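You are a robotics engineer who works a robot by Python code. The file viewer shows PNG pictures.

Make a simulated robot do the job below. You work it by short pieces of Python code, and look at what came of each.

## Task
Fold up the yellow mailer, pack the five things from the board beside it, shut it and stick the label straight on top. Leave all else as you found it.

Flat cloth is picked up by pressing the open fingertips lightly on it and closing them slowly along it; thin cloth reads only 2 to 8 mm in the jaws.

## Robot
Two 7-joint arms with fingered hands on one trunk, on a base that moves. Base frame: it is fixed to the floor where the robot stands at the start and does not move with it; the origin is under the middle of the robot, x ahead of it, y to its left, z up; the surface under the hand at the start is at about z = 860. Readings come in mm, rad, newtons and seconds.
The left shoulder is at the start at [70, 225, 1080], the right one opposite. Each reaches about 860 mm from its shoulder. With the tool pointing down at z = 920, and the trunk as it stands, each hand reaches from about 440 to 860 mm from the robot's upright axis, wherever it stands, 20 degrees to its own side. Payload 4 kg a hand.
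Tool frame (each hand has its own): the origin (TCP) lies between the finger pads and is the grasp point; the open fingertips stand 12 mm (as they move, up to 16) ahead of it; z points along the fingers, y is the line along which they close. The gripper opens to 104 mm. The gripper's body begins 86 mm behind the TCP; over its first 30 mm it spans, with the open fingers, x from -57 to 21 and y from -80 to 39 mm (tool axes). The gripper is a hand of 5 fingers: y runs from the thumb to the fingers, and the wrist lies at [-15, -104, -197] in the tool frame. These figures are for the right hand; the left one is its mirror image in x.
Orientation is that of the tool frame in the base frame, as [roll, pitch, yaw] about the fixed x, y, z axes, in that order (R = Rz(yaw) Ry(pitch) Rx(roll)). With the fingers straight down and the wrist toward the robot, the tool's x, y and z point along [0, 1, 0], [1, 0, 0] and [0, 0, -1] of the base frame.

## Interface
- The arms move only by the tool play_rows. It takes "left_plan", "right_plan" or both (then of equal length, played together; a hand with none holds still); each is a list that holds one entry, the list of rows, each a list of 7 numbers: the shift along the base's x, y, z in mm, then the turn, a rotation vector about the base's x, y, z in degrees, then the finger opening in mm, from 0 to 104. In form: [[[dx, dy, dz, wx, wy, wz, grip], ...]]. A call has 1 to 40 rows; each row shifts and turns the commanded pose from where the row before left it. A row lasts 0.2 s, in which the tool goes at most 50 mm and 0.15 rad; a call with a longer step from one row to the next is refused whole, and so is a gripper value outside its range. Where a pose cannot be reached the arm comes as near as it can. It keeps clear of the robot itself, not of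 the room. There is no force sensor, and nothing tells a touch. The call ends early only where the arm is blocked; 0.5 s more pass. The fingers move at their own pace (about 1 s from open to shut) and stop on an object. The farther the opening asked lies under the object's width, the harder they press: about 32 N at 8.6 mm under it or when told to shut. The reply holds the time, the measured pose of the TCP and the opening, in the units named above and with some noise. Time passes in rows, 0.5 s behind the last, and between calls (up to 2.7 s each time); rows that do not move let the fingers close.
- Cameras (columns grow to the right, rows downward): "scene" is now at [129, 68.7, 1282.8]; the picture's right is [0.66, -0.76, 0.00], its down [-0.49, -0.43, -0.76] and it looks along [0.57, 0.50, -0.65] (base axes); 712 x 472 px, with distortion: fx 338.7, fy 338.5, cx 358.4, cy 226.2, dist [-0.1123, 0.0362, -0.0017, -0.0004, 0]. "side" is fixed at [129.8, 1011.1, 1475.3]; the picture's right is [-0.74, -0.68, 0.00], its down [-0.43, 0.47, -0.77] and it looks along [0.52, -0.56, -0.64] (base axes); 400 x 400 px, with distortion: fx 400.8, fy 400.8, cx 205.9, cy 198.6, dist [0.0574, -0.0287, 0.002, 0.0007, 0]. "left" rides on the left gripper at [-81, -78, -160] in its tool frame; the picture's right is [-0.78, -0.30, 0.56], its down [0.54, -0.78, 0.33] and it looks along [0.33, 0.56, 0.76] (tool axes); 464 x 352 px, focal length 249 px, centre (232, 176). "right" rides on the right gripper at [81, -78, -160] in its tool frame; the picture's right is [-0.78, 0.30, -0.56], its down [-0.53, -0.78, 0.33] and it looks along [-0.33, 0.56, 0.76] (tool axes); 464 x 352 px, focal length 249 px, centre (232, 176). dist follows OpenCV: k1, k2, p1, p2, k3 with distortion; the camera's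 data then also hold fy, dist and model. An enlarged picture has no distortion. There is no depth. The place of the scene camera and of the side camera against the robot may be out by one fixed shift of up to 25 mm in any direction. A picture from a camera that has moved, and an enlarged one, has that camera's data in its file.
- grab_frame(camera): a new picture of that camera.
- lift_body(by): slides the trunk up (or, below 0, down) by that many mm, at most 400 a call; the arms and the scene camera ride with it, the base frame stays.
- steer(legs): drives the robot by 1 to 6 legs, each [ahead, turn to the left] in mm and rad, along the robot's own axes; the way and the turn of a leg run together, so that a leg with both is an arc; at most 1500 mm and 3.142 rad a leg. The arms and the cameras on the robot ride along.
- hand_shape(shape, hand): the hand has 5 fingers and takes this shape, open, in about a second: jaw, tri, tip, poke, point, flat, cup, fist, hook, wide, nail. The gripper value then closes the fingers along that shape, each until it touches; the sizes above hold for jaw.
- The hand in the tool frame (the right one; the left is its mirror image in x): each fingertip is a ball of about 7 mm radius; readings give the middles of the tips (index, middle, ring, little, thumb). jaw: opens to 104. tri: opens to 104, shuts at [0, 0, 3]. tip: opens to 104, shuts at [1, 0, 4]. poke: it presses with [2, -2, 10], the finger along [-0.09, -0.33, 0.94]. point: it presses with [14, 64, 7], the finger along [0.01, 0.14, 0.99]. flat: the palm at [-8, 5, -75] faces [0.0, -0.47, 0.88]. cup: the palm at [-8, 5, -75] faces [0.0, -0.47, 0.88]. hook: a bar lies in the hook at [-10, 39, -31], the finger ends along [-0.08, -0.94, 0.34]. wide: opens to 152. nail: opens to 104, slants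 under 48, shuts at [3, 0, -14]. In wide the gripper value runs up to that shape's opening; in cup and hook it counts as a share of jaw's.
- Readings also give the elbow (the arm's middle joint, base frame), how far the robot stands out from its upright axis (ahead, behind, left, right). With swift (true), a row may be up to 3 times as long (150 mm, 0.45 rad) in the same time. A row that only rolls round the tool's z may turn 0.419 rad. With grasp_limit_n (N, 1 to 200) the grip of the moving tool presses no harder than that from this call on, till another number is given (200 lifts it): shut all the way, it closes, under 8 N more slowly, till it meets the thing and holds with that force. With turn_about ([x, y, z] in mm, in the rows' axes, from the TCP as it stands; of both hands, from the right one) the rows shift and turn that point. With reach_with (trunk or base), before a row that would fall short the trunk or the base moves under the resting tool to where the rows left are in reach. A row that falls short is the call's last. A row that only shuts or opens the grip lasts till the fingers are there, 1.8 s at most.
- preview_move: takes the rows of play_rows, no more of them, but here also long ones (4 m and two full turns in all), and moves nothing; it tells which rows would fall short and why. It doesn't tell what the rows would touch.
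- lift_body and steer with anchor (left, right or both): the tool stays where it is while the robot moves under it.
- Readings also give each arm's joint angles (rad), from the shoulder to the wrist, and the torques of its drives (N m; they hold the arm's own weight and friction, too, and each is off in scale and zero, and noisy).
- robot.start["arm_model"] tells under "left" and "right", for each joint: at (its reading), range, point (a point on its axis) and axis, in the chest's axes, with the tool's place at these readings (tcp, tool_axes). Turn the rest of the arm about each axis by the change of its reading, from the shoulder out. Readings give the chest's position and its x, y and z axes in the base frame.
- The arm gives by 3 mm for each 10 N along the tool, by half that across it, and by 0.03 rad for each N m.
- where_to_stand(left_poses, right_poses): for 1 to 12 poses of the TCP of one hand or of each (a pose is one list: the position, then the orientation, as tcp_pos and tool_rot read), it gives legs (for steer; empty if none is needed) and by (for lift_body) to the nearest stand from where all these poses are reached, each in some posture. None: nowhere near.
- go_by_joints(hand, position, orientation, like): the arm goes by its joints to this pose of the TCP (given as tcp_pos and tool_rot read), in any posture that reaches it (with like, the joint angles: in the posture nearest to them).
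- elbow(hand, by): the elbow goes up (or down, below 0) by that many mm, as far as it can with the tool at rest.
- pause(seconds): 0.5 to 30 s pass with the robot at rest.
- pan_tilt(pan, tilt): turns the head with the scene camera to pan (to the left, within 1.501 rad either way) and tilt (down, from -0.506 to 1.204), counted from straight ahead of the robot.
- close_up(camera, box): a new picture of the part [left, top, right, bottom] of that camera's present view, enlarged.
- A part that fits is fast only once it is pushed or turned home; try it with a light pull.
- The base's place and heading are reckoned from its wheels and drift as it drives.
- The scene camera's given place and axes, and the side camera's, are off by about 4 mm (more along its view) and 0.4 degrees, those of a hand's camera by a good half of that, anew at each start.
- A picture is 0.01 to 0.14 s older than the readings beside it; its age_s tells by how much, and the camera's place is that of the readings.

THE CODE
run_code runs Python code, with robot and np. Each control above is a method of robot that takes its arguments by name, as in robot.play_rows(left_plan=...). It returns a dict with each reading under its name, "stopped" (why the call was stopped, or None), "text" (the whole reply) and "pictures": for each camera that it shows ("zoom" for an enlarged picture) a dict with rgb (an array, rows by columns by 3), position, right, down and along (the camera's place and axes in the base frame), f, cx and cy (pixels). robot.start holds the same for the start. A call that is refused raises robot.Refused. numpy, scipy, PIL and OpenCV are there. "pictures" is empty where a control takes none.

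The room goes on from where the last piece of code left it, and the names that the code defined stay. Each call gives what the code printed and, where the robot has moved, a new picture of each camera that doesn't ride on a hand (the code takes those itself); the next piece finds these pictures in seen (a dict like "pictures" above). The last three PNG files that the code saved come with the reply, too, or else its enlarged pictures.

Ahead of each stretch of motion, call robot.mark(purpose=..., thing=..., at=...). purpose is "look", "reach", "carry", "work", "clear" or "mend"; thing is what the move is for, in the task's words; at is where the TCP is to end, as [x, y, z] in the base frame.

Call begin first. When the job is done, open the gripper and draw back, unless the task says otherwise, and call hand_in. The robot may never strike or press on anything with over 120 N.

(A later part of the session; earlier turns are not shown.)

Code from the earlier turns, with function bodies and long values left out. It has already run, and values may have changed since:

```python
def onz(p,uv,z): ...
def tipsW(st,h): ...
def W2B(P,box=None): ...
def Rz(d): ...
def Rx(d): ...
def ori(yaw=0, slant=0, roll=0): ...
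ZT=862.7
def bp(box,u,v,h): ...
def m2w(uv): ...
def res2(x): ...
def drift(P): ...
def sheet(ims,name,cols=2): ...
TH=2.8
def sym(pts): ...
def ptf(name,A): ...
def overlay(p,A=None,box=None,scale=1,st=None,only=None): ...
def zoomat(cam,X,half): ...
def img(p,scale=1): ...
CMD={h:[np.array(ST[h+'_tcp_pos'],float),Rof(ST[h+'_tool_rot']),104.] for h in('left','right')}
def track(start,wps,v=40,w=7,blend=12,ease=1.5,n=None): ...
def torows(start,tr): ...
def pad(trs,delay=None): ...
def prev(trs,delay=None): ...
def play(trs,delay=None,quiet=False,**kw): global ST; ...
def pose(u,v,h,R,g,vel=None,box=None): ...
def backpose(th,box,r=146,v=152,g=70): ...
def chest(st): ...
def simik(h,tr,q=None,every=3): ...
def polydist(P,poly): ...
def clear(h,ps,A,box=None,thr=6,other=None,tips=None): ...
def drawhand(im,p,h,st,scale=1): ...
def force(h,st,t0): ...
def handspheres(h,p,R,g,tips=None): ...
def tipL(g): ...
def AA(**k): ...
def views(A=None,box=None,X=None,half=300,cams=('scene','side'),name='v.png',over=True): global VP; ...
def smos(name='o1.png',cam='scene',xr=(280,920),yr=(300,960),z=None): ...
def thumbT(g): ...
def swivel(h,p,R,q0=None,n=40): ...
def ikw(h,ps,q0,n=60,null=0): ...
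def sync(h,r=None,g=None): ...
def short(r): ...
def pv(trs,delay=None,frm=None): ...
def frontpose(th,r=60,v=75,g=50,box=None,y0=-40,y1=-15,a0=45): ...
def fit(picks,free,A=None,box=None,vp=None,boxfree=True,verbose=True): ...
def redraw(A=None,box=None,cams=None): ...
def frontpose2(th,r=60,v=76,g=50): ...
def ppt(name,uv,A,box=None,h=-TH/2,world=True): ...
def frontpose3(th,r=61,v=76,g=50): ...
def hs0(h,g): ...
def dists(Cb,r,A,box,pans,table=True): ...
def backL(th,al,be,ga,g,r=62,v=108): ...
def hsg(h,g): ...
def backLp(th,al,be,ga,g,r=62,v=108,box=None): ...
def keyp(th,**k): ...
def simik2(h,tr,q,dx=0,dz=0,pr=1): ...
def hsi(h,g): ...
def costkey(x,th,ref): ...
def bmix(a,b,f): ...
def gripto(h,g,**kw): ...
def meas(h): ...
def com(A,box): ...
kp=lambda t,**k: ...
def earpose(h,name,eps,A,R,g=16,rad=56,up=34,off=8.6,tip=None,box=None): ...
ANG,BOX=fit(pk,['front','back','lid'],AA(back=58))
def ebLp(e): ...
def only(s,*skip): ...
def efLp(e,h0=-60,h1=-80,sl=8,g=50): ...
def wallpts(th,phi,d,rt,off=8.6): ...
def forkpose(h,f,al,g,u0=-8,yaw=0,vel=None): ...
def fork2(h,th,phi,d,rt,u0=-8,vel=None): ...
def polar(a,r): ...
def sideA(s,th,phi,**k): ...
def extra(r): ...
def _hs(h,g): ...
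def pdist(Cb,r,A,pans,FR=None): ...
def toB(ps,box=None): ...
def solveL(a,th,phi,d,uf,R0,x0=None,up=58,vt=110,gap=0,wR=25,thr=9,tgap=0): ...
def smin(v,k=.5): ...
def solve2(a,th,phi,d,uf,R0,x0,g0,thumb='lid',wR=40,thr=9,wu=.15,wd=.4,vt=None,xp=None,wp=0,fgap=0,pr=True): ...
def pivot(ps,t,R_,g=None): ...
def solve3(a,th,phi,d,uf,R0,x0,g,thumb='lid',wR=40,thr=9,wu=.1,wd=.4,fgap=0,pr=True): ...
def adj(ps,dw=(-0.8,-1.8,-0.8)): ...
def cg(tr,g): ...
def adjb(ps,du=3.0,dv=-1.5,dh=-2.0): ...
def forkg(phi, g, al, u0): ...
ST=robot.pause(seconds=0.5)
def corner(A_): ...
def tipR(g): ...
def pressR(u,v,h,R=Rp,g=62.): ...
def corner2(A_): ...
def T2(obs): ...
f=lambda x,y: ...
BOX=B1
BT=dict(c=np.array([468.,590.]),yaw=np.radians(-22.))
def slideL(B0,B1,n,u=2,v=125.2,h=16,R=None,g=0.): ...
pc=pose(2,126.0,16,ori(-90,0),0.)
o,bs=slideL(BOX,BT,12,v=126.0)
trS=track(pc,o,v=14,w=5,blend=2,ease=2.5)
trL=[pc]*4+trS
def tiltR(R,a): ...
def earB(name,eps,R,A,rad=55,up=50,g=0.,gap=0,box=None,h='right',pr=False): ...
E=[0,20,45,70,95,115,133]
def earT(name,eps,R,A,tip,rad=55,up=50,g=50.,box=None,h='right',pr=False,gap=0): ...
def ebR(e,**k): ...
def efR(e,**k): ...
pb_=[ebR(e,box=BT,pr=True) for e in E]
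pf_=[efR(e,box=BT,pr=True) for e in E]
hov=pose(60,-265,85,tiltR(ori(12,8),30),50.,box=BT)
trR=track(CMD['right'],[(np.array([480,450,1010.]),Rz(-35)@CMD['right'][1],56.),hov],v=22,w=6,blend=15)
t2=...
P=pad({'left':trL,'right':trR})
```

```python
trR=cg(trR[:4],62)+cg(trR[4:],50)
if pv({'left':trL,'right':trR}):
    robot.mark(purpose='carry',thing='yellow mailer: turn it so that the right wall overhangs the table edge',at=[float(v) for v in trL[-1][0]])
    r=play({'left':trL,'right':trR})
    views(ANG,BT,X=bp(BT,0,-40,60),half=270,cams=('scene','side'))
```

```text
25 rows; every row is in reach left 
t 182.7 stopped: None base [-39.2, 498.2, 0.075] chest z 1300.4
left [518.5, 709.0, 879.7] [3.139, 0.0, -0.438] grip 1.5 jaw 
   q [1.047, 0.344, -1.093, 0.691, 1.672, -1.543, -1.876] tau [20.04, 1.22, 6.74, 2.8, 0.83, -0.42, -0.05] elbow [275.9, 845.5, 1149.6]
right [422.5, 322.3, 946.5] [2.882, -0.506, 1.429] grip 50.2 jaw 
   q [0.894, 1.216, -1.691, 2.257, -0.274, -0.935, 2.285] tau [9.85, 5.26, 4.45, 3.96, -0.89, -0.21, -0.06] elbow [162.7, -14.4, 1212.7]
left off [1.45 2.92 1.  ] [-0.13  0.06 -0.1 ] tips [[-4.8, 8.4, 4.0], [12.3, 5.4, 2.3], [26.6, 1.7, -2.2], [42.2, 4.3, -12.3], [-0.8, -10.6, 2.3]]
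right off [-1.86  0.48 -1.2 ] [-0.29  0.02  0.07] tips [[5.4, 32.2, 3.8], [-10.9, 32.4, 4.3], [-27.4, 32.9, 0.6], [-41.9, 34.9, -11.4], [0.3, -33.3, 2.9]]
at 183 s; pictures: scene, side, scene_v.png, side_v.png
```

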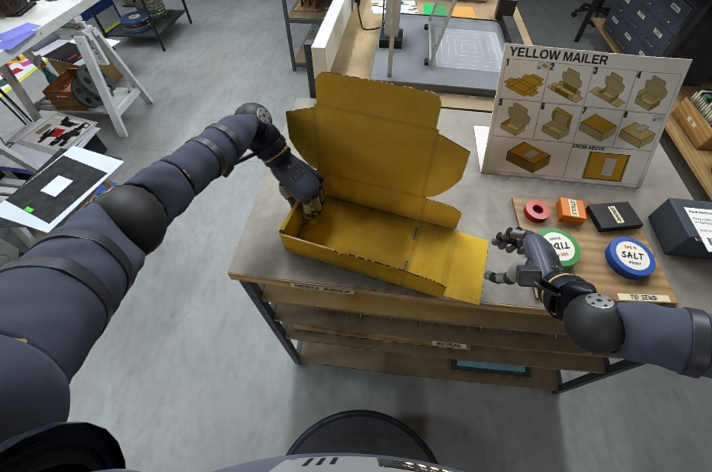

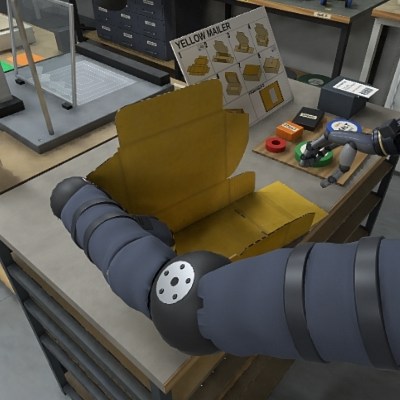

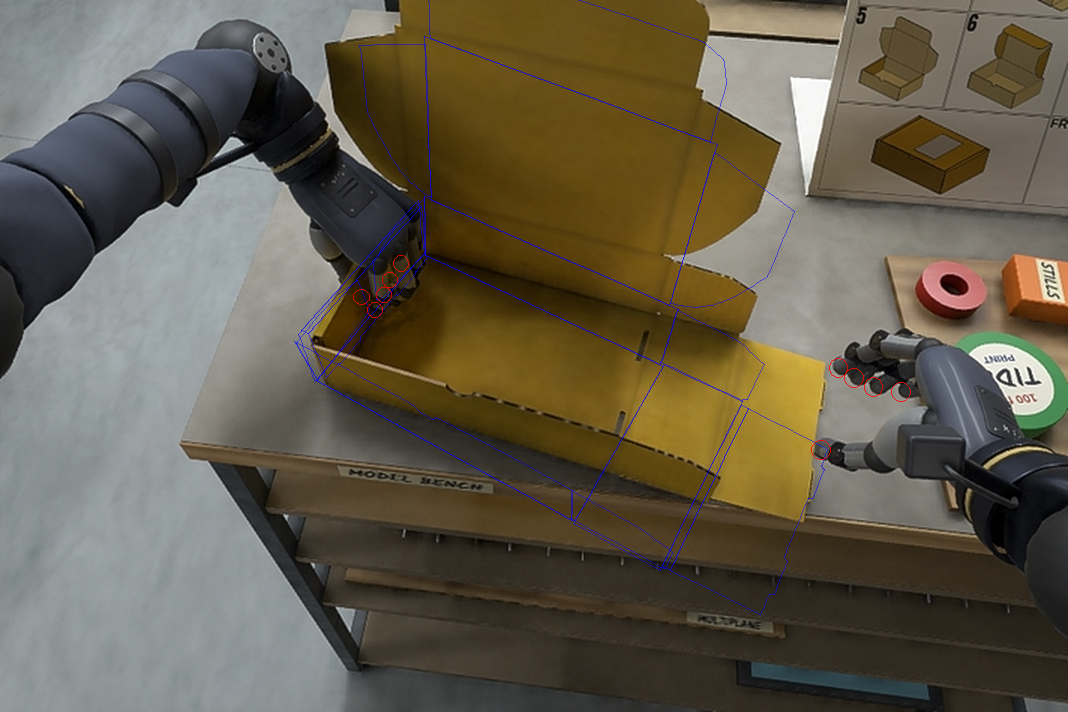

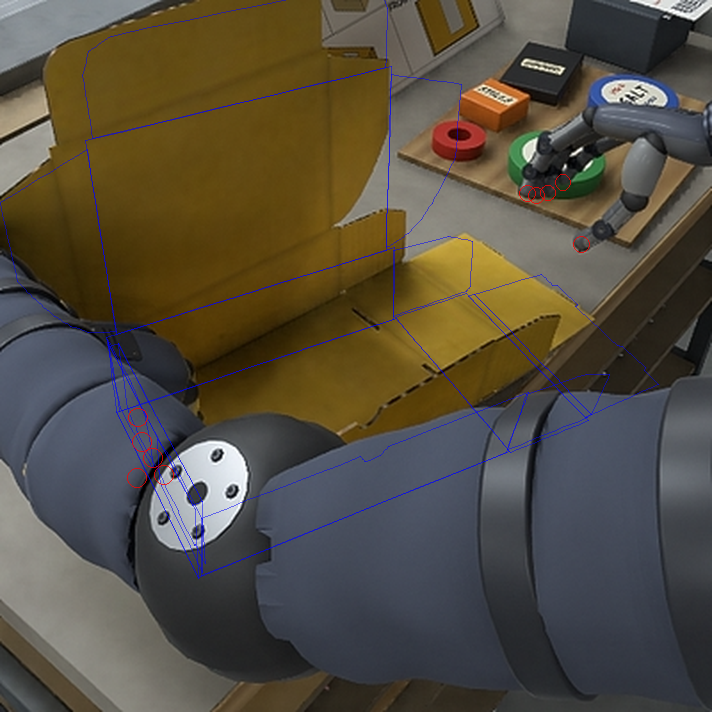

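```python
picks=[('scene',(824,363),'inR',(78.4,-280)),('scene',(804,520),'inR',(-78.4,-280)),('scene',(756,293),'ebR',(139.4,-205.4)),('scene',(719,478),'efR',(-139.4,-205.4)),('scene',(313,345),'front',(-157.6,126)),('scene',(780,144),'flR',(293.3,-181.4)),('scene',(326,43),'flL',(293.3,181.4)),
('side',(464,234),'inR',(78.4,-280)),('side',(594,317),'inR',(-78.4,-280)),('side',(404,210),'ebR',(139.4,-205.4)),('side',(559,316),'efR',(-139.4,-205.4))]
A1,B1=fit(picks,['front','back','lid'],ANG,BT); ANG.update(A1); BOX=B1; redraw(ANG,BOX,['scene'])
print((W2B(tipsW(ST,'left'))-[0,0,ZT]).round(1)); print(ppt('inR',[(78.4,-280),(-78.4,-280)],ANG).round())
for px in[(182,443),(500,487),(1060,540)]: print(onz(VP['scene'][0],np.array(px)/1.5,860).round())
```

```text
box [496.96 586.57] -10.42 {'front': 82.5, 'back': 84.3, 'lid': 1.4} res mm [1.2  1.33 2.07 0.85 1.64 0.78 1.02 0.55 2.68 0.32 0.59]
[[ -7.7 117.4  13. ]
 [  9.6 116.   14.7]
 [ 24.3 115.9  19.2]
 [ 38.8 109.5  29.3]
 [  1.  134.8  14.7]]
[[523. 297. 861.]
 [369. 325. 861.]]
[362. 835. 860.]
[363. 565. 860.]
[384. 128. 860.]
at 183 s; pictures: scene_v.png
```

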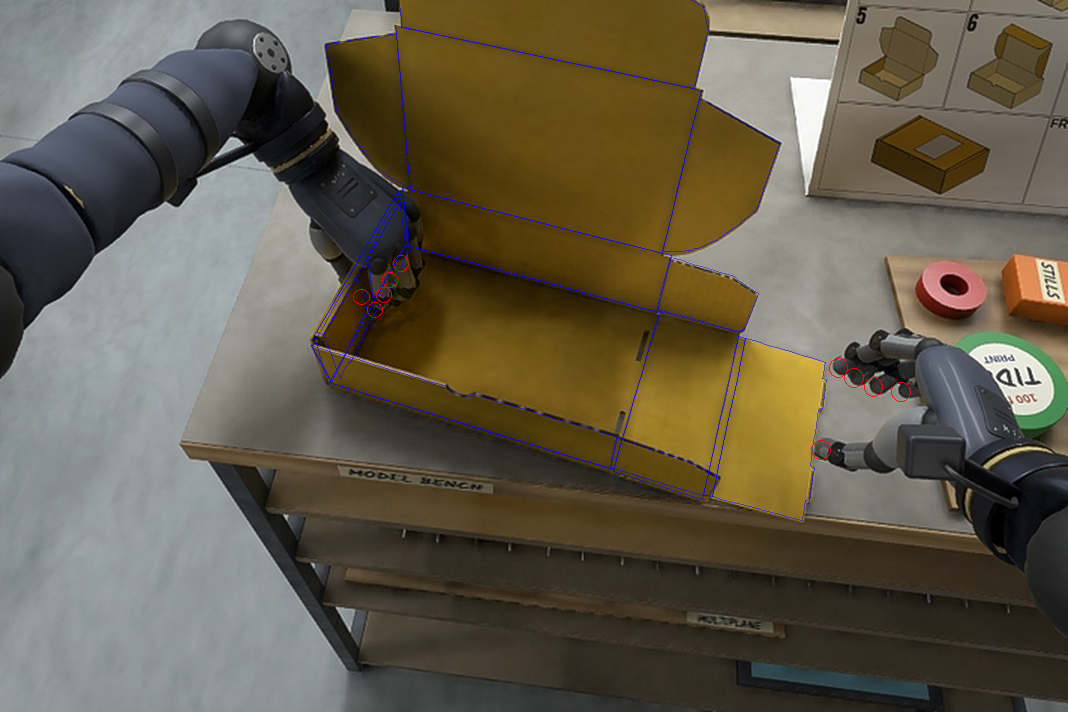

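```python
c0=CMD['left']; p1=(c0[0]+[-26,2,0],Rz(-8)@c0[1],0.); p2=(p1[0]+[0,0,-7],Rz(-5)@c0[1],0.)
trL=track(c0,[p1],v=7,w=2.2,blend=0)+track(p1,[p2],v=4,blend=0)
if pv({'left':trL}):
    robot.mark(purpose='carry',thing='yellow mailer: right wall over the table edge',at=[float(v) for v in p2[0]])
    r=play({'left':trL},quiet=True)
    Bg=dict(c=np.array([454.,590]),yaw=np.radians(-18))
    views(ANG,Bg,X=bp(Bg,0,-40,60),half=270,cams=('scene','side'))
```

```text
10 rows; every row is in reach left 
left off [2.25 1.72 6.3 ] [-0.3  -0.22 -0.14] tips [[-4.9, 6.9, 3.4], [12.1, 4.6, 2.3], [27.5, 3.1, -0.8], [42.2, 4.3, -12.3], [-0.2, -10.7, 2.9]]
right off [-1.86 -0.52  0.  ] [-0.25 -0.14  0.22] tips
at 185 s; pictures: scene, side, scene_v.png, side_v.png
```

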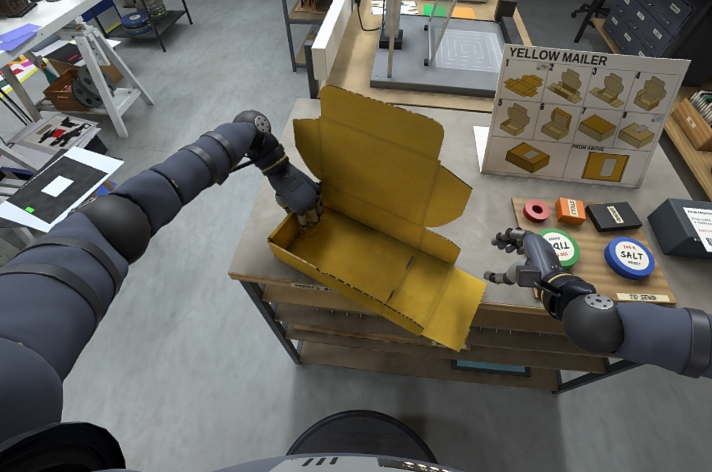

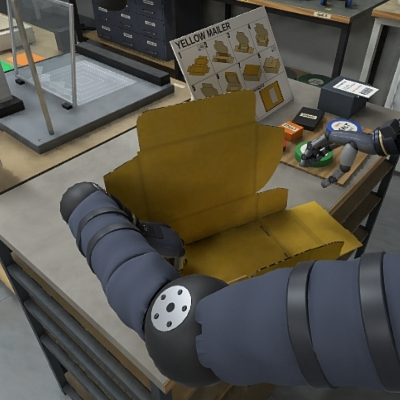

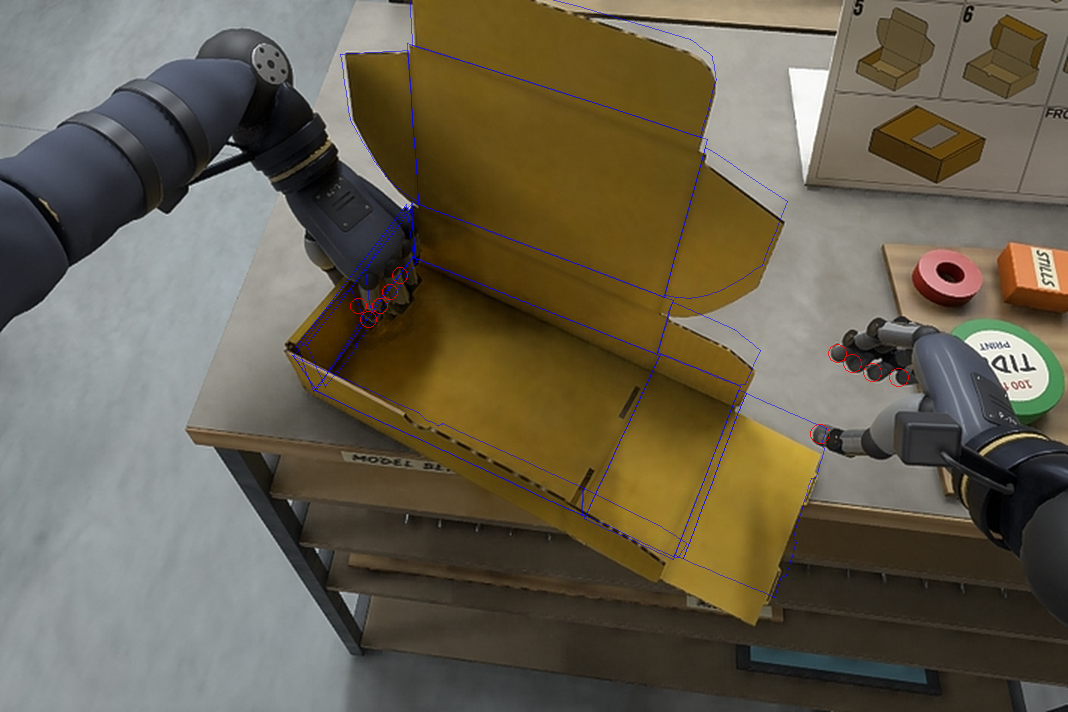

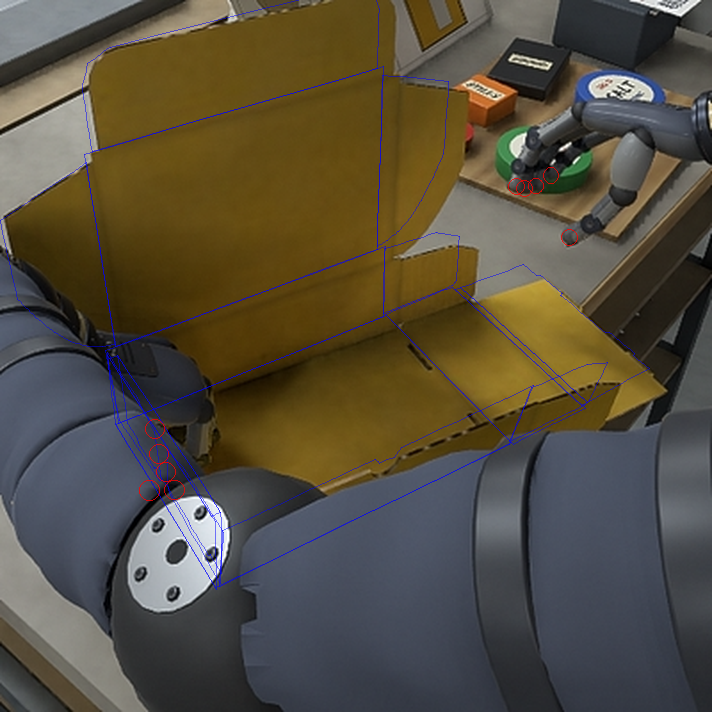

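```python
picks=[('scene',(821,455),'inR',(78.4,-280)),('scene',(754,624),'inR',(-78.4,-280)),('scene',(754,372),'ebR',(139.4,-205.4)),('scene',(665,562),'efR',(-139.4,-205.4)),('scene',(287,349),'front',(-157.6,126)),('scene',(782,223),'flR',(293.3,-181.4)),('scene',(346,53),'flL',(293.3,181.4)),
('side',(540,279),'inR',(78.4,-280)),('side',(666,391),'inR',(-78.4,-280)),('side',(478,249),'ebR',(139.4,-205.4)),('side',(620,384),'efR',(-139.4,-205.4))]
A1,B1=fit(picks,['front','back','lid'],ANG,Bg); ANG.update(A1); BOX=B1; print(com(ANG,BOX))
E=[0,20,45,70,95,115,132]
pb_=[ebR(e) for e in E]; pf_=[efR(e,pr=False) for e in E]
print(toB(CMD['right'])[0])
Rb0=toB(pb_[0])[1]
app=[pose(84,-245,50,Rb0,50.),ebR(0,gap=9)+(16,)]
tB=track(CMD['right'],app+[p+(13,) for p in pb_],v=25,blend=4)
for t in tB[:9]: print(toB(t)[0].round(),clear('right',t,ANG,thr=6))
rel=[ebR(112)+(12,),pose(-2,-128,92,ori(25,15),50.),pose(-55,-150,102,ori(55,4),50.),pose(-88,-160,92,ori(55,4),50.),efR(0,gap=8)+(16,)]
tF=track(tB[-1],rel+[p+(13,) for p in pf_],v=25,blend=4)
for t in tF[:16]: print(toB(t)[0].round(),clear('right',t,AA(ebR=80),thr=6))
print(len(tB),len(tF)); pv({'right':tB+tF})
```

```text
box [447.3  595.28] -21.6 {'front': 83.7, 'back': 86.2, 'lid': -1.2} res mm [0.68 0.32 0.89 0.11 1.65 1.14 0.63 3.34 1.06 0.22 1.98]
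(array([471.92, 573.86, 932.06]), np.float64(220288.79999999996))
[  79.32 -262.7    85.  ]
[  80. -259.   78.] 
[  83. -249.   58.] 
[  82. -236.   48.] 
[  79. -221.   44.] 
[  77. -207.   41.] 
[  71. -196.   39.] ebR/indextip:5.4
[  59. -196.   39.] ebR/indextip:-7.0 ebR/index:-4.7 ebR/middletip:-2.7 ebR/middle:-0.8
[  46. -194.   40.] ebR/middle:-5.2 ebR/middletip:-4.7 ebR/index:-0.6 ebR/indextip:-0.1 ebR/ringtip:2.4
[  35. -190.   40.] 
[   9. -106.   37.] ebR/ring:-7.5 ebR/ringtip:-7.3 ebR/middle:1.7 ebR/littletip:6.0
[   4. -116.   38.] ebR/middle:-6.8 ebR/ringtip:-3.7 ebR/middletip:-2.2 ebR/ring:1.4
[   1. -123.   46.] ebR/middle:-6.4 ebR/middletip:-5.9 ebR/ringtip:0.8 ebR/ring:5.1
[   0. -124.   60.] ebR/middletip:-0.5 ebR/ringtip:-0.2 ebR/middle:5.0
[  -1. -126.   74.] ebR/middletip:5.7
[  -2. -128.   88.] 
[ -11. -132.   94.] 
[ -22. -136.   96.] 
[ -33. -141.   98.] 
[ -45. -146.  100.] 
[ -57. -151.  101.] 
[ -79. -157.   95.] 
[ -89. -160.   82.] 
[ -92. -159.   67.] front/indextip:5.6 efR/indextip:5.1
[ -94. -159.   52.] front/indextip:2.1 front/index:5.4 efR/indextip:1.6 efR/index:5.4
[ -85. -159.   48.] efR/thumbtip:5.9
18 28
46 rows; every row is in reach right
at 185 s; pictures: scene, side
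```

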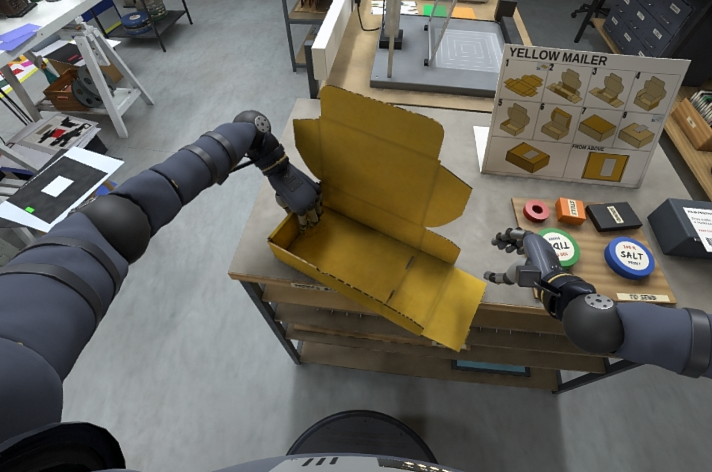

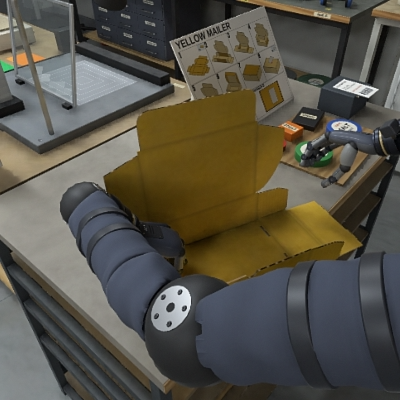

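```python
rel=[ebR(112)+(14,),ebR(84)+(16,),pose(-8,-158,95,ori(25,12),50.),pose(-60,-160,102,ori(45,4),50.)]
tB2=tB+track(tB[-1],rel,v=25,blend=4)
if pv({'right':tB2}):
    robot.mark(purpose='work',thing='yellow mailer: fold the right back ear in',at=[float(v) for v in tB2[-1][0]])
    r=play({'right':tB2},quiet=True)
    views(AA(ebR=78),BOX,X=bp(BOX,0,-60,60),half=240,cams=('scene','side'))
```

```text
30 rows; every row is in reach right 
left off [2.65 1.22 6.1 ] [-0.24 -0.12 -0.2 ] tips 
right off [-0.62  0.41 -0.3 ] [ 0.02  0.09 -0.07] tips [[5.0, 32.0, 2.4], [-10.9, 32.4, 4.3], [-27.4, 32.9, 0.6], [-41.9, 34.9, -11.4], [0.3, -33.3, 2.9]]
at 192 s; pictures: scene, side, scene_v.png, side_v.png
```

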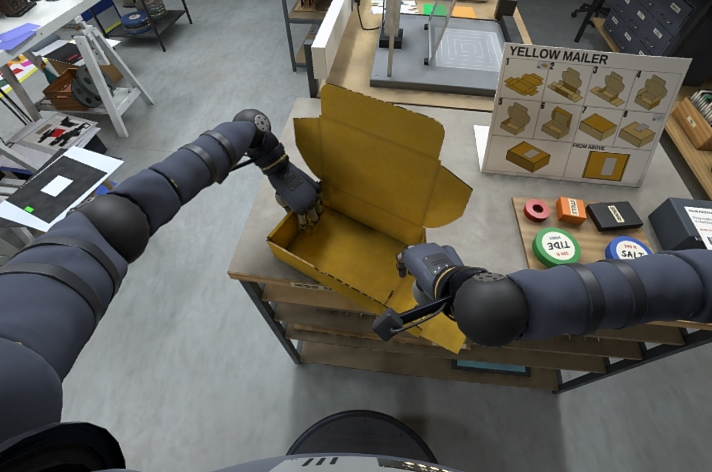

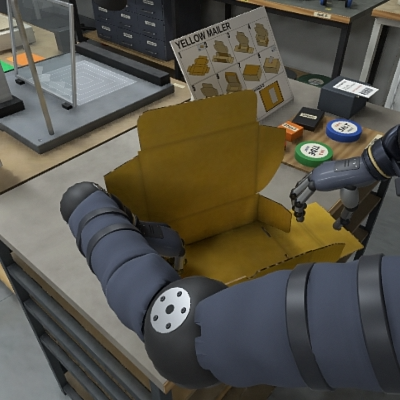

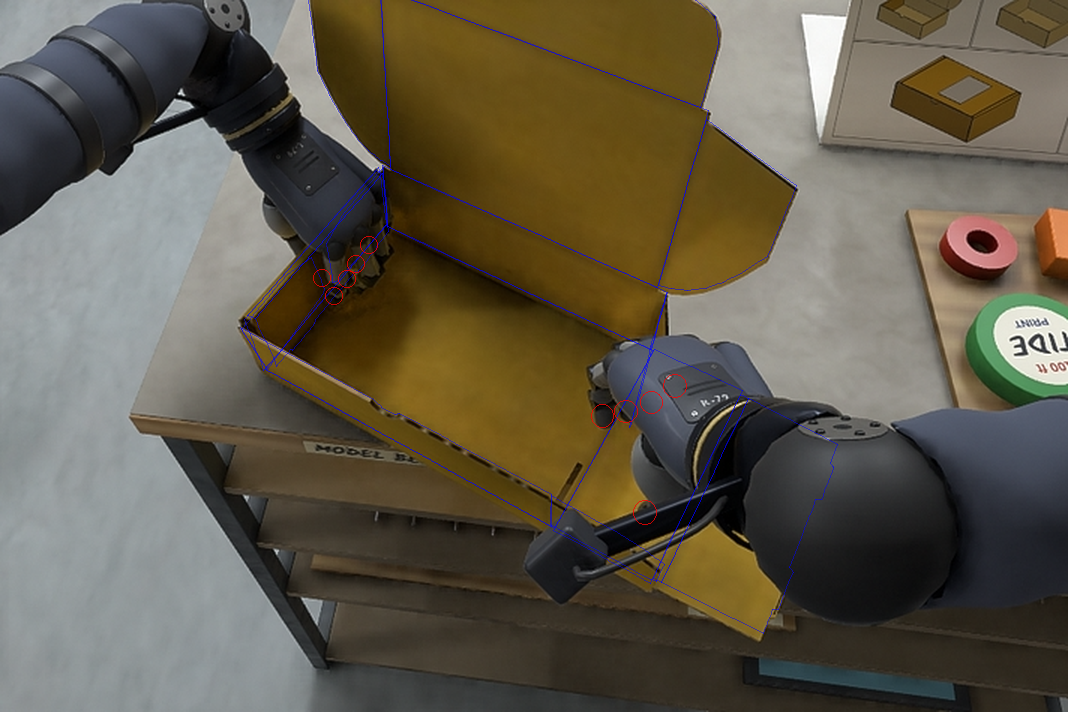

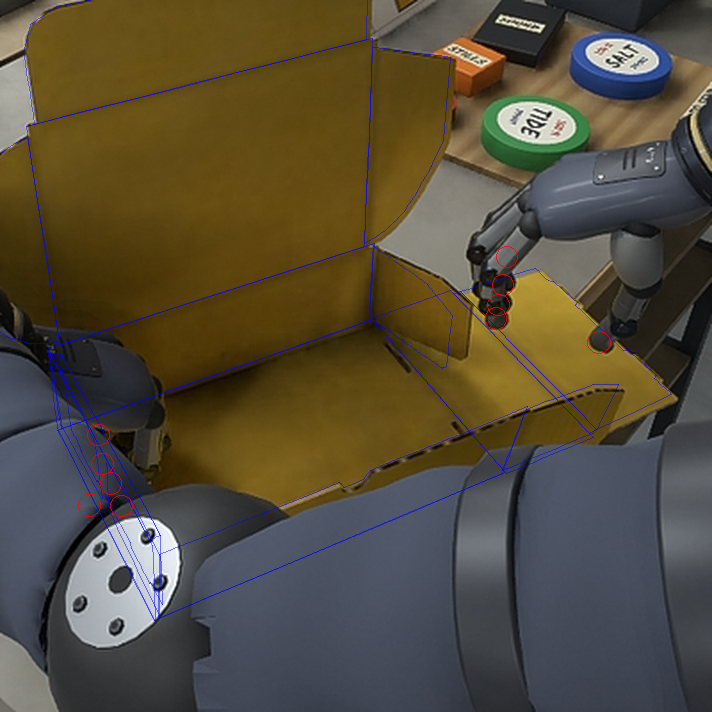

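```python
picks=[('side',(471,304),'ebR',(139.4,-205.4)),('side',(468,354),'ebR',(87.7,-201.5)),('side',(374,245),'back',(157.8,-126)),('scene',(667,295),'back',(157.8,-126)),('side',(678,398),'inR',(-78.4,-280)),('scene',(762,640),'inR',(-78.4,-280)),('scene',(240,327),'front',(-157.6,126)),('scene',(797,188),'flR',(293.3,-181.4)),('side',(537,270),'inR',(78.4,-280)),('side',(624,390),'efR',(-139.4,-205.4))]
A1,B1=fit(picks,['front','back','lid','ebR'],AA(ebR=70),BOX)
```

```text
box [443.74 596.21] -21.78 {'front': 85.2, 'back': 84.7, 'lid': -0.1, 'ebR': 62.4} res mm [2.49 4.19 1.88 0.5  1.32 0.52 1.51 0.1  2.25 2.47]
at 192 s; pictures: none, as the robot has not moved
```

```python
ANG.update(front=84,back=84.5,lid=0,ebR=62); BOX=dict(c=np.array([444.5,595.8]),yaw=np.radians(-21.7))
pb_=[ebR(e) for e in(70,95,115,134)]
w=[pose(-15,-180,88,tiltR(ori(20,10),18),50.),ebR(52,gap=4)+(18,)]+[p+(13,) for p in pb_]
tB=track(CMD['right'],w,v=25,blend=3)
for t in tB[:9]: print(toB(t)[0].round(),clear('right',t,ANG,thr=6))
if pv({'right':tB}):
    robot.mark(purpose='mend',thing='yellow mailer: fold the right back ear farther',at=[float(v) for v in tB[-1][0]])
    r=play({'right':tB},quiet=True); print((W2B(tipsW(ST,'right'))-[0,0,ZT]).round(1))
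    views(AA(ebR=134),BOX,X=bp(BOX,40,-90,40),half=130,cams=('scene','side','right'))
```

```text
[ -54. -161.  101.] 
[ -46. -165.   98.] 
[ -38. -169.   96.] 
[ -29. -173.   93.] 
[ -21. -177.   90.] 
[ -12. -180.   84.] 
[  -1. -181.   70.] 
[   9. -182.   57.] ebR/indextip:5.6
[  19. -182.   44.] 
17 rows; every row is in reach right 
left off [1.75 2.22 7.2 ] [-0.24 -0.12 -0.2 ] tips 
right off [-0.44  1.61 -2.82] [ 0.02 -0.31 -0.16] tips [[5.4, 31.8, 4.3], [-10.9, 32.4, 4.3], [-27.4, 32.9, 0.6], [-41.9, 34.9, -11.4], [0.3, -33.3, 2.9]]
[[  40.7  -90.3   47.5]
 [  45.5 -105.    42.3]
 [  48.8 -121.4   40.2]
 [  50.  -139.3   46.2]
 [ -16.7 -101.6   18.5]]
at 196 s; pictures: scene, side, scene_v.png, side_v.png, right_v.png
```

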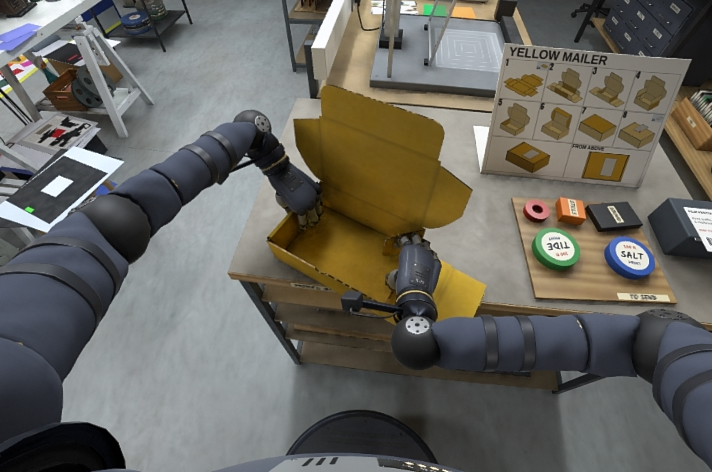

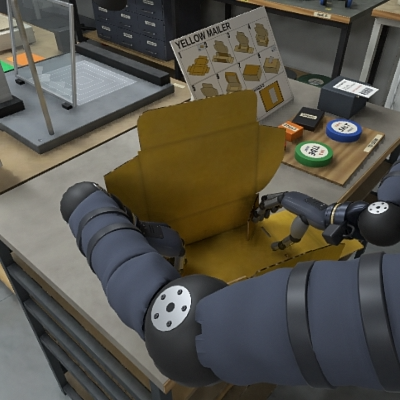

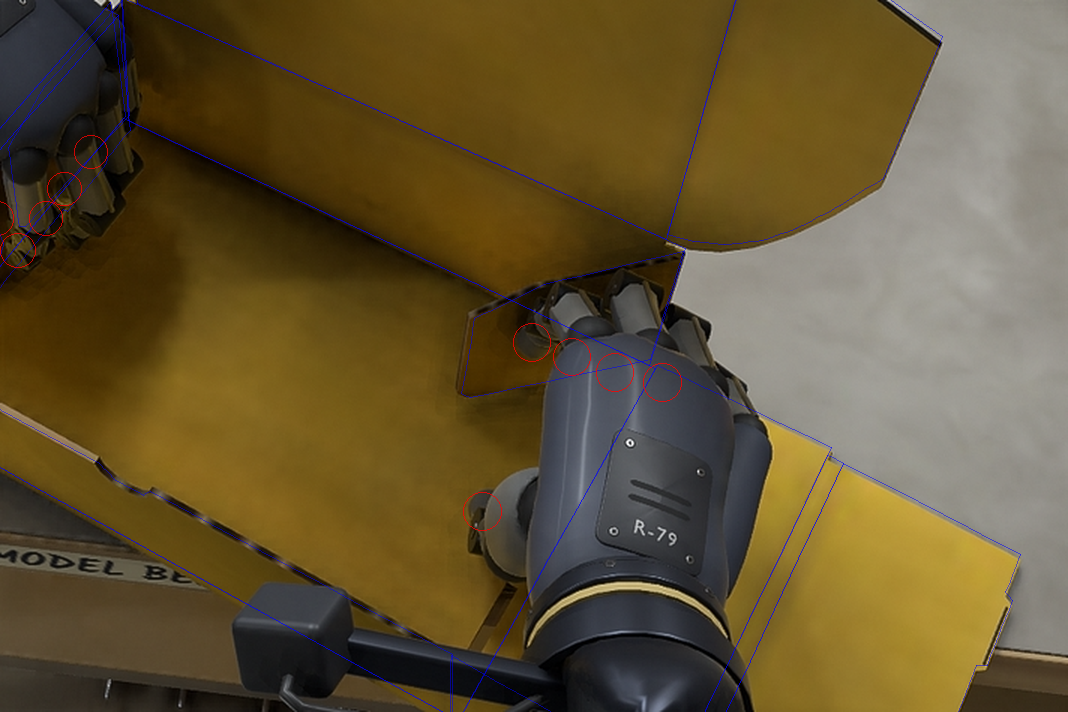

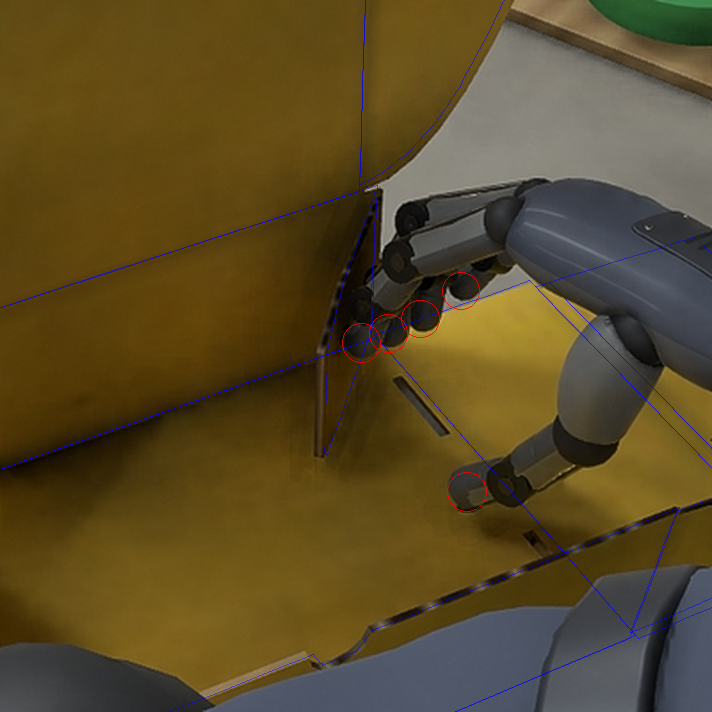

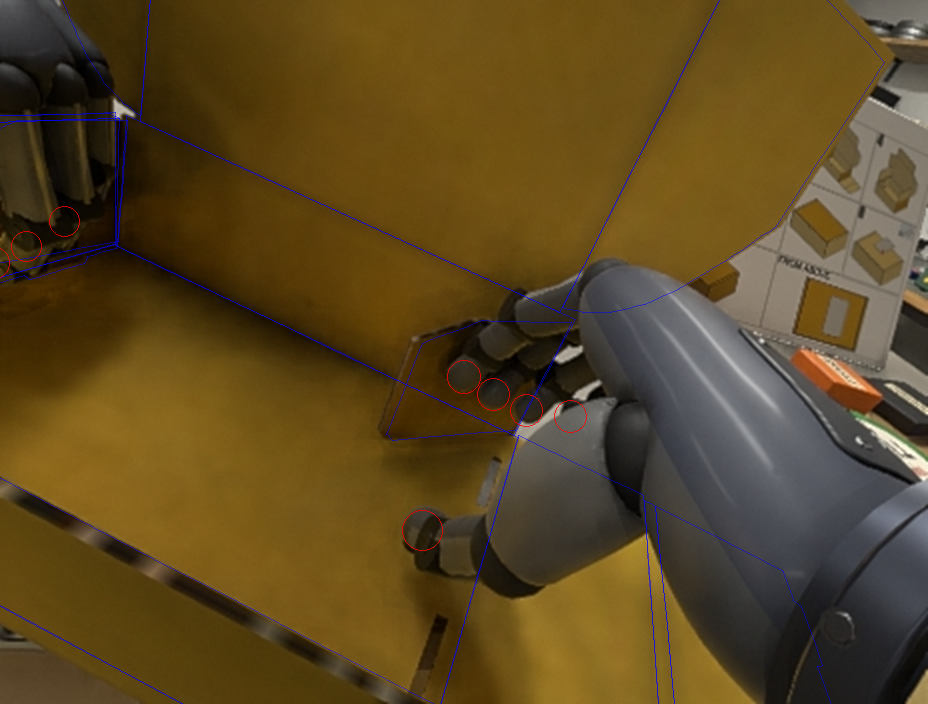

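```python
rel=[ebR(115)+(11,),ebR(95)+(11,),ebR(74)+(14,),pose(-8,-168,95,ori(25,12),50.),pose(-60,-160,102,ori(45,4),50.)]
tB=track(CMD['right'],rel,v=25,blend=4)
if pv({'right':tB}):
    robot.mark(purpose='reach',thing='yellow mailer: right front ear',at=[float(v) for v in tB[-1][0]])
    r=play({'right':tB},quiet=True)
    views(AA(ebR=76),BOX,X=bp(BOX,0,-130,40),half=130,cams=('side','right'))
```

```text
14 rows; every row is in reach right 
left off [1.75 2.12 7.1 ] [-0.24 -0.12 -0.2 ] tips 
right off [-2.69 -0.42 -3.3 ] [0.02 0.09 0.2 ] tips [[5.4, 31.8, 4.3], [-10.9, 32.4, 4.3], [-27.4, 32.9, 0.6], [-41.9, 34.9, -11.4], [0.3, -33.3, 2.9]]
at 199 s; pictures: scene, side, side_v.png, right_v.png
```

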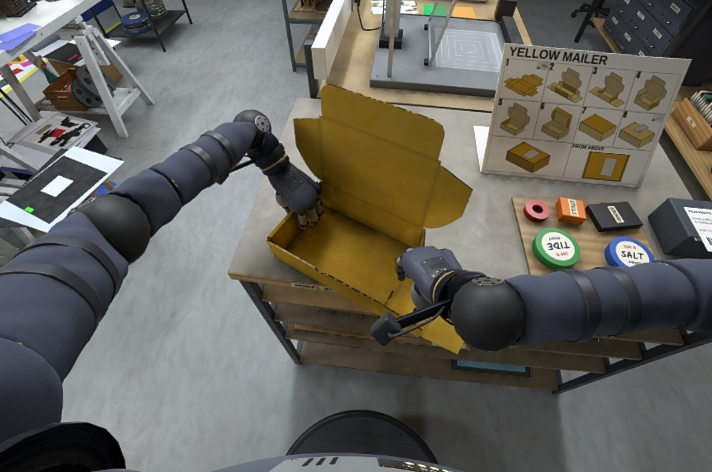

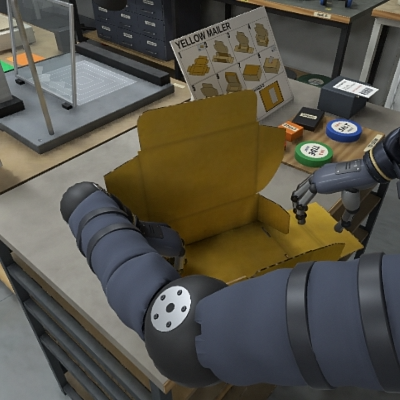

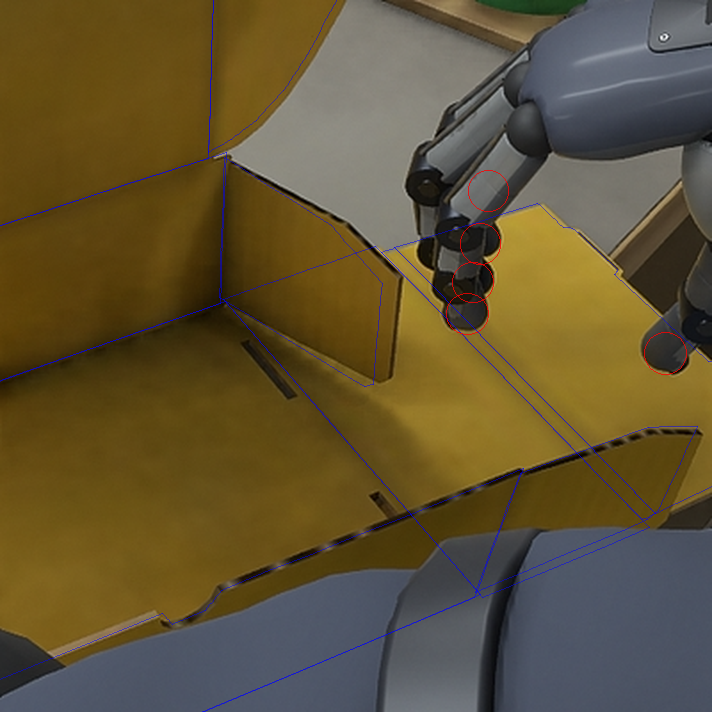

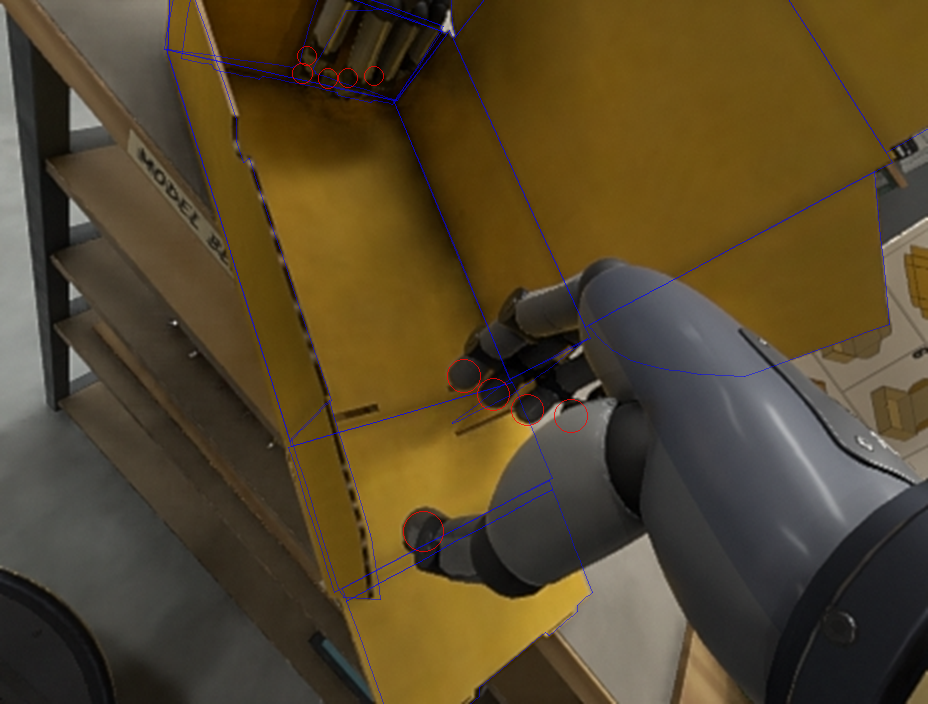

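```python
ANG.update(ebR=68)
def efR(e,**k): return earT('efR',e,ori(np.interp(e,[0,135,160],[48,80,85]),np.interp(e,[0,135],[4,8])),ANG,4,rad=60,up=46,**k)
w=[pose(-84,-162,88,ori(48,4),50.),efR(0,gap=7)+(16,)]+[efR(e)+(13,) for e in(0,20,45,70,95,115,130,143)]
efR(143,pr=True);efR(158,pr=True)
tF=track(CMD['right'],w,v=22,blend=3)
for t in tF[:13]: print(toB(t)[0].round(),clear('right',t,ANG,thr=7,other=meas('left')))
if pv({'right':tF}):
    robot.mark(purpose='work',thing='yellow mailer: fold the right front ear in',at=[float(v) for v in tF[-1][0]])
    r=play({'right':tF},quiet=True); print((W2B(tipsW(ST,'right'))-[0,0,ZT]).round(1))
    views(AA(efR=143),BOX,X=bp(BOX,-20,-90,40),half=150,cams=('scene','side','right'))
```

```text
efR 143 [-41. -51.  57.] thumbtip sv 9 up 46 rad 60 | 
efR 158 [-56. -41.  55.] thumbtip sv 9 up 46 rad 60 | 
[ -66. -161.   98.] 
[ -82. -162.   89.] 
[ -84. -162.   74.] efR/thumbtip:6.3
[ -83. -161.   58.] efR/thumbtip:6.2
[ -79. -161.   49.] efR/thumbtip:2.7
[ -66. -160.   50.] efR/thumbtip:-8.1 efR/thumb:-1.4
[ -55. -157.   52.] efR/thumbtip:2.5 efR/thumb:2.8
[ -44. -151.   53.] ebR/littletip:5.2
[ -34. -143.   55.] 
[ -27. -133.   56.] 
[ -22. -122.   57.] 
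[ -20. -110.   57.] 
[-19. -97.  58.] 
18 rows; every row is in reach right 
left off [2.05 2.12 7.  ] [-0.24 -0.12 -0.2 ] tips 
right off [-1.58  0.42 -1.03] [-0.17 -0.17 -0.19] tips [[5.4, 31.8, 4.3], [-10.9, 32.4, 4.3], [-27.4, 32.9, 0.6], [-41.9, 34.9, -11.4], [0.3, -33.3, 2.9]]
[[-43.6 -18.6  55.7]
 [-27.4 -20.4  55.9]
 [-11.1 -22.9  59.7]
 [  3.2 -24.8  71.9]
 [-48.2 -83.3  48.1]]
at 203 s; pictures: scene, side, scene_v.png, side_v.png, right_v.png
```

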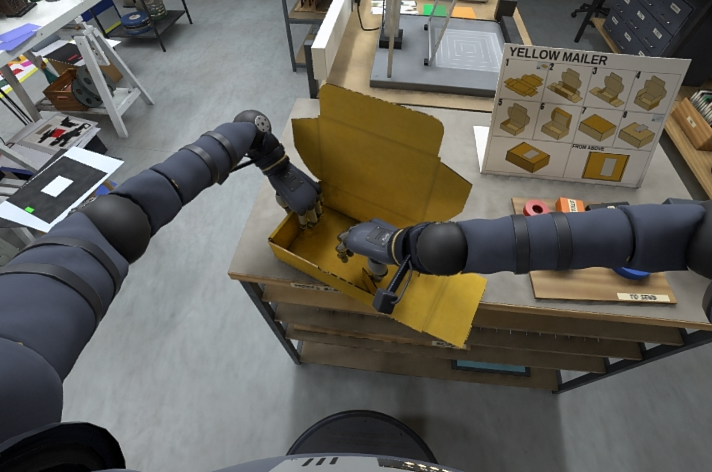

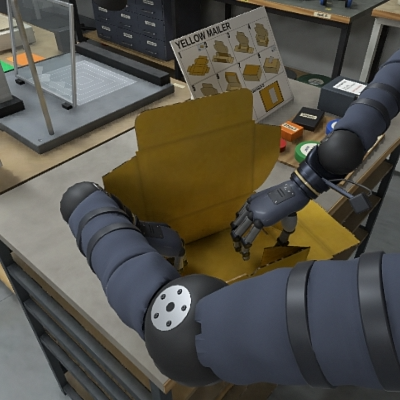

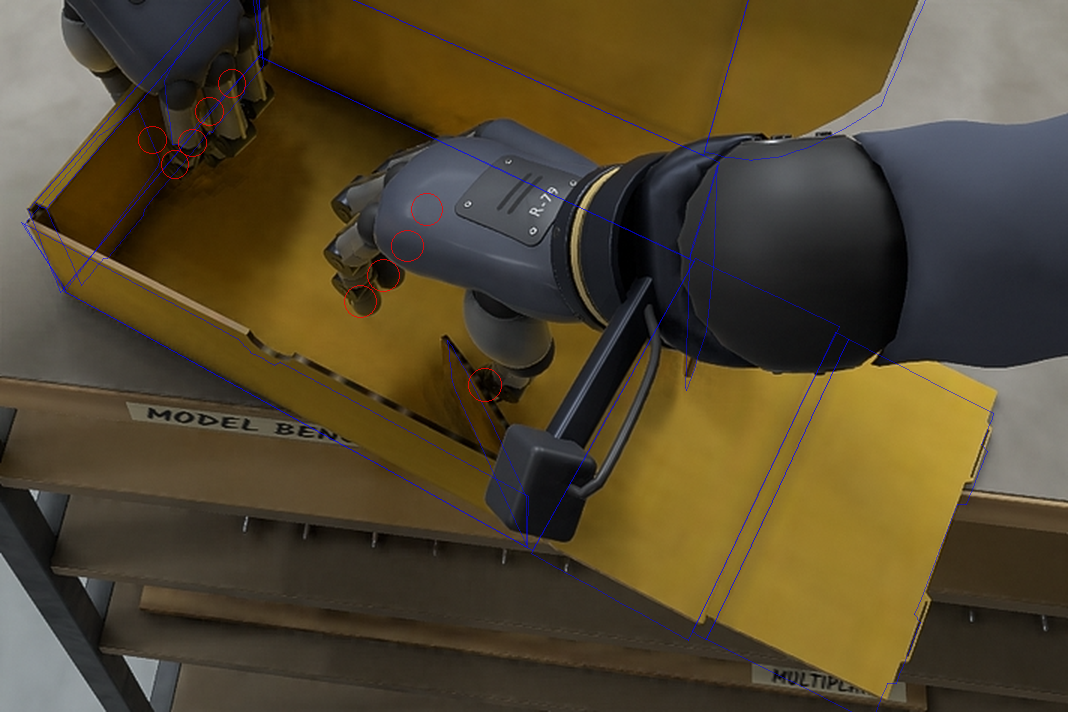

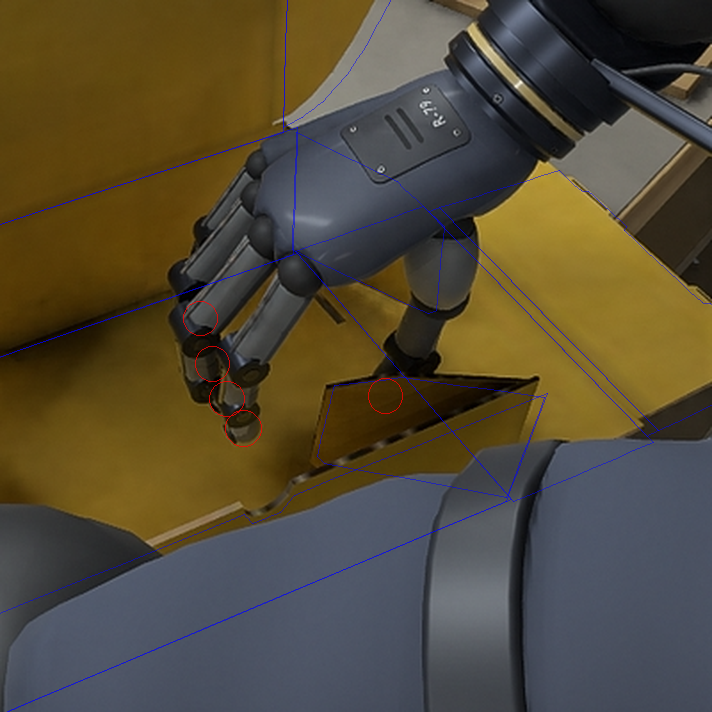

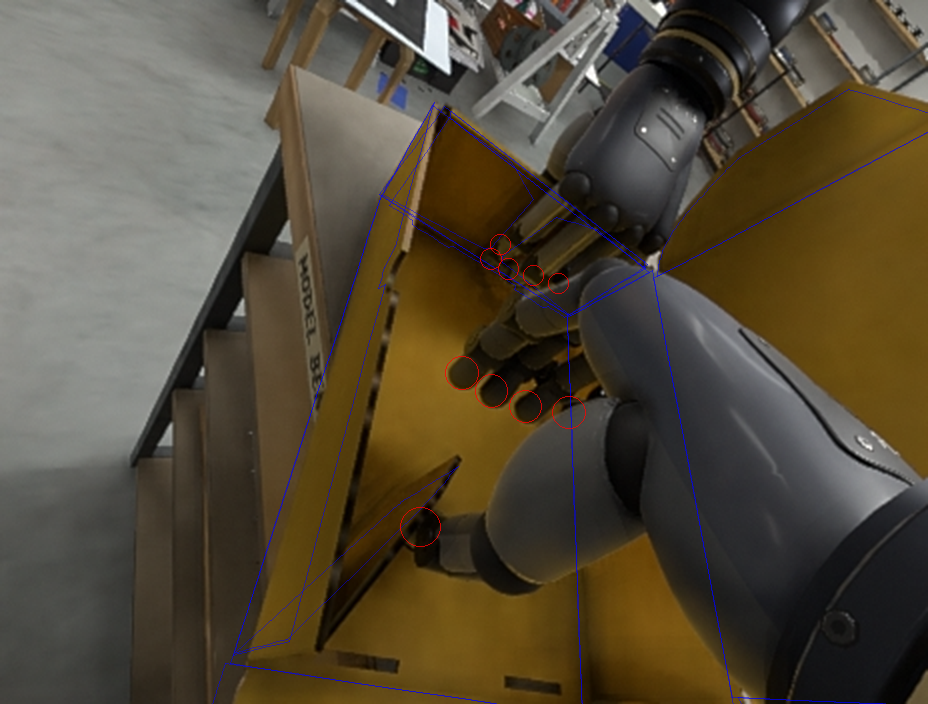

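```python
picks=[('right',(321,648),'front',(-157.6,-126)),('right',(459,458),'efR',(-139.4,-205.4)),('side',(538,378),'front',(-157.6,-126)),('side',(328,386),'efR',(-139.4,-205.4)),('scene',(444,338),'efR',(-139.4,-205.4)),('scene',(29,220),'front',(-157.6,126)),('scene',(996,392),'inR',(78.4,-280)),('scene',(886,698),'inR',(-78.4,-280)),('side',(558,170),'inR',(78.4,-280)),('right',(441,106),'front',(-157.6,126))]
A1,B1=fit(picks,['front','efR'],AA(efR=145),BOX)
```

```text
box [448.99 594.33] -20.61 {'front': 84.5, 'efR': 147.7} res mm [1.54 0.87 0.41 1.18 1.06 0.68 1.35 1.69 8.59 1.43]
at 203 s; pictures: none, as the robot has not moved
```

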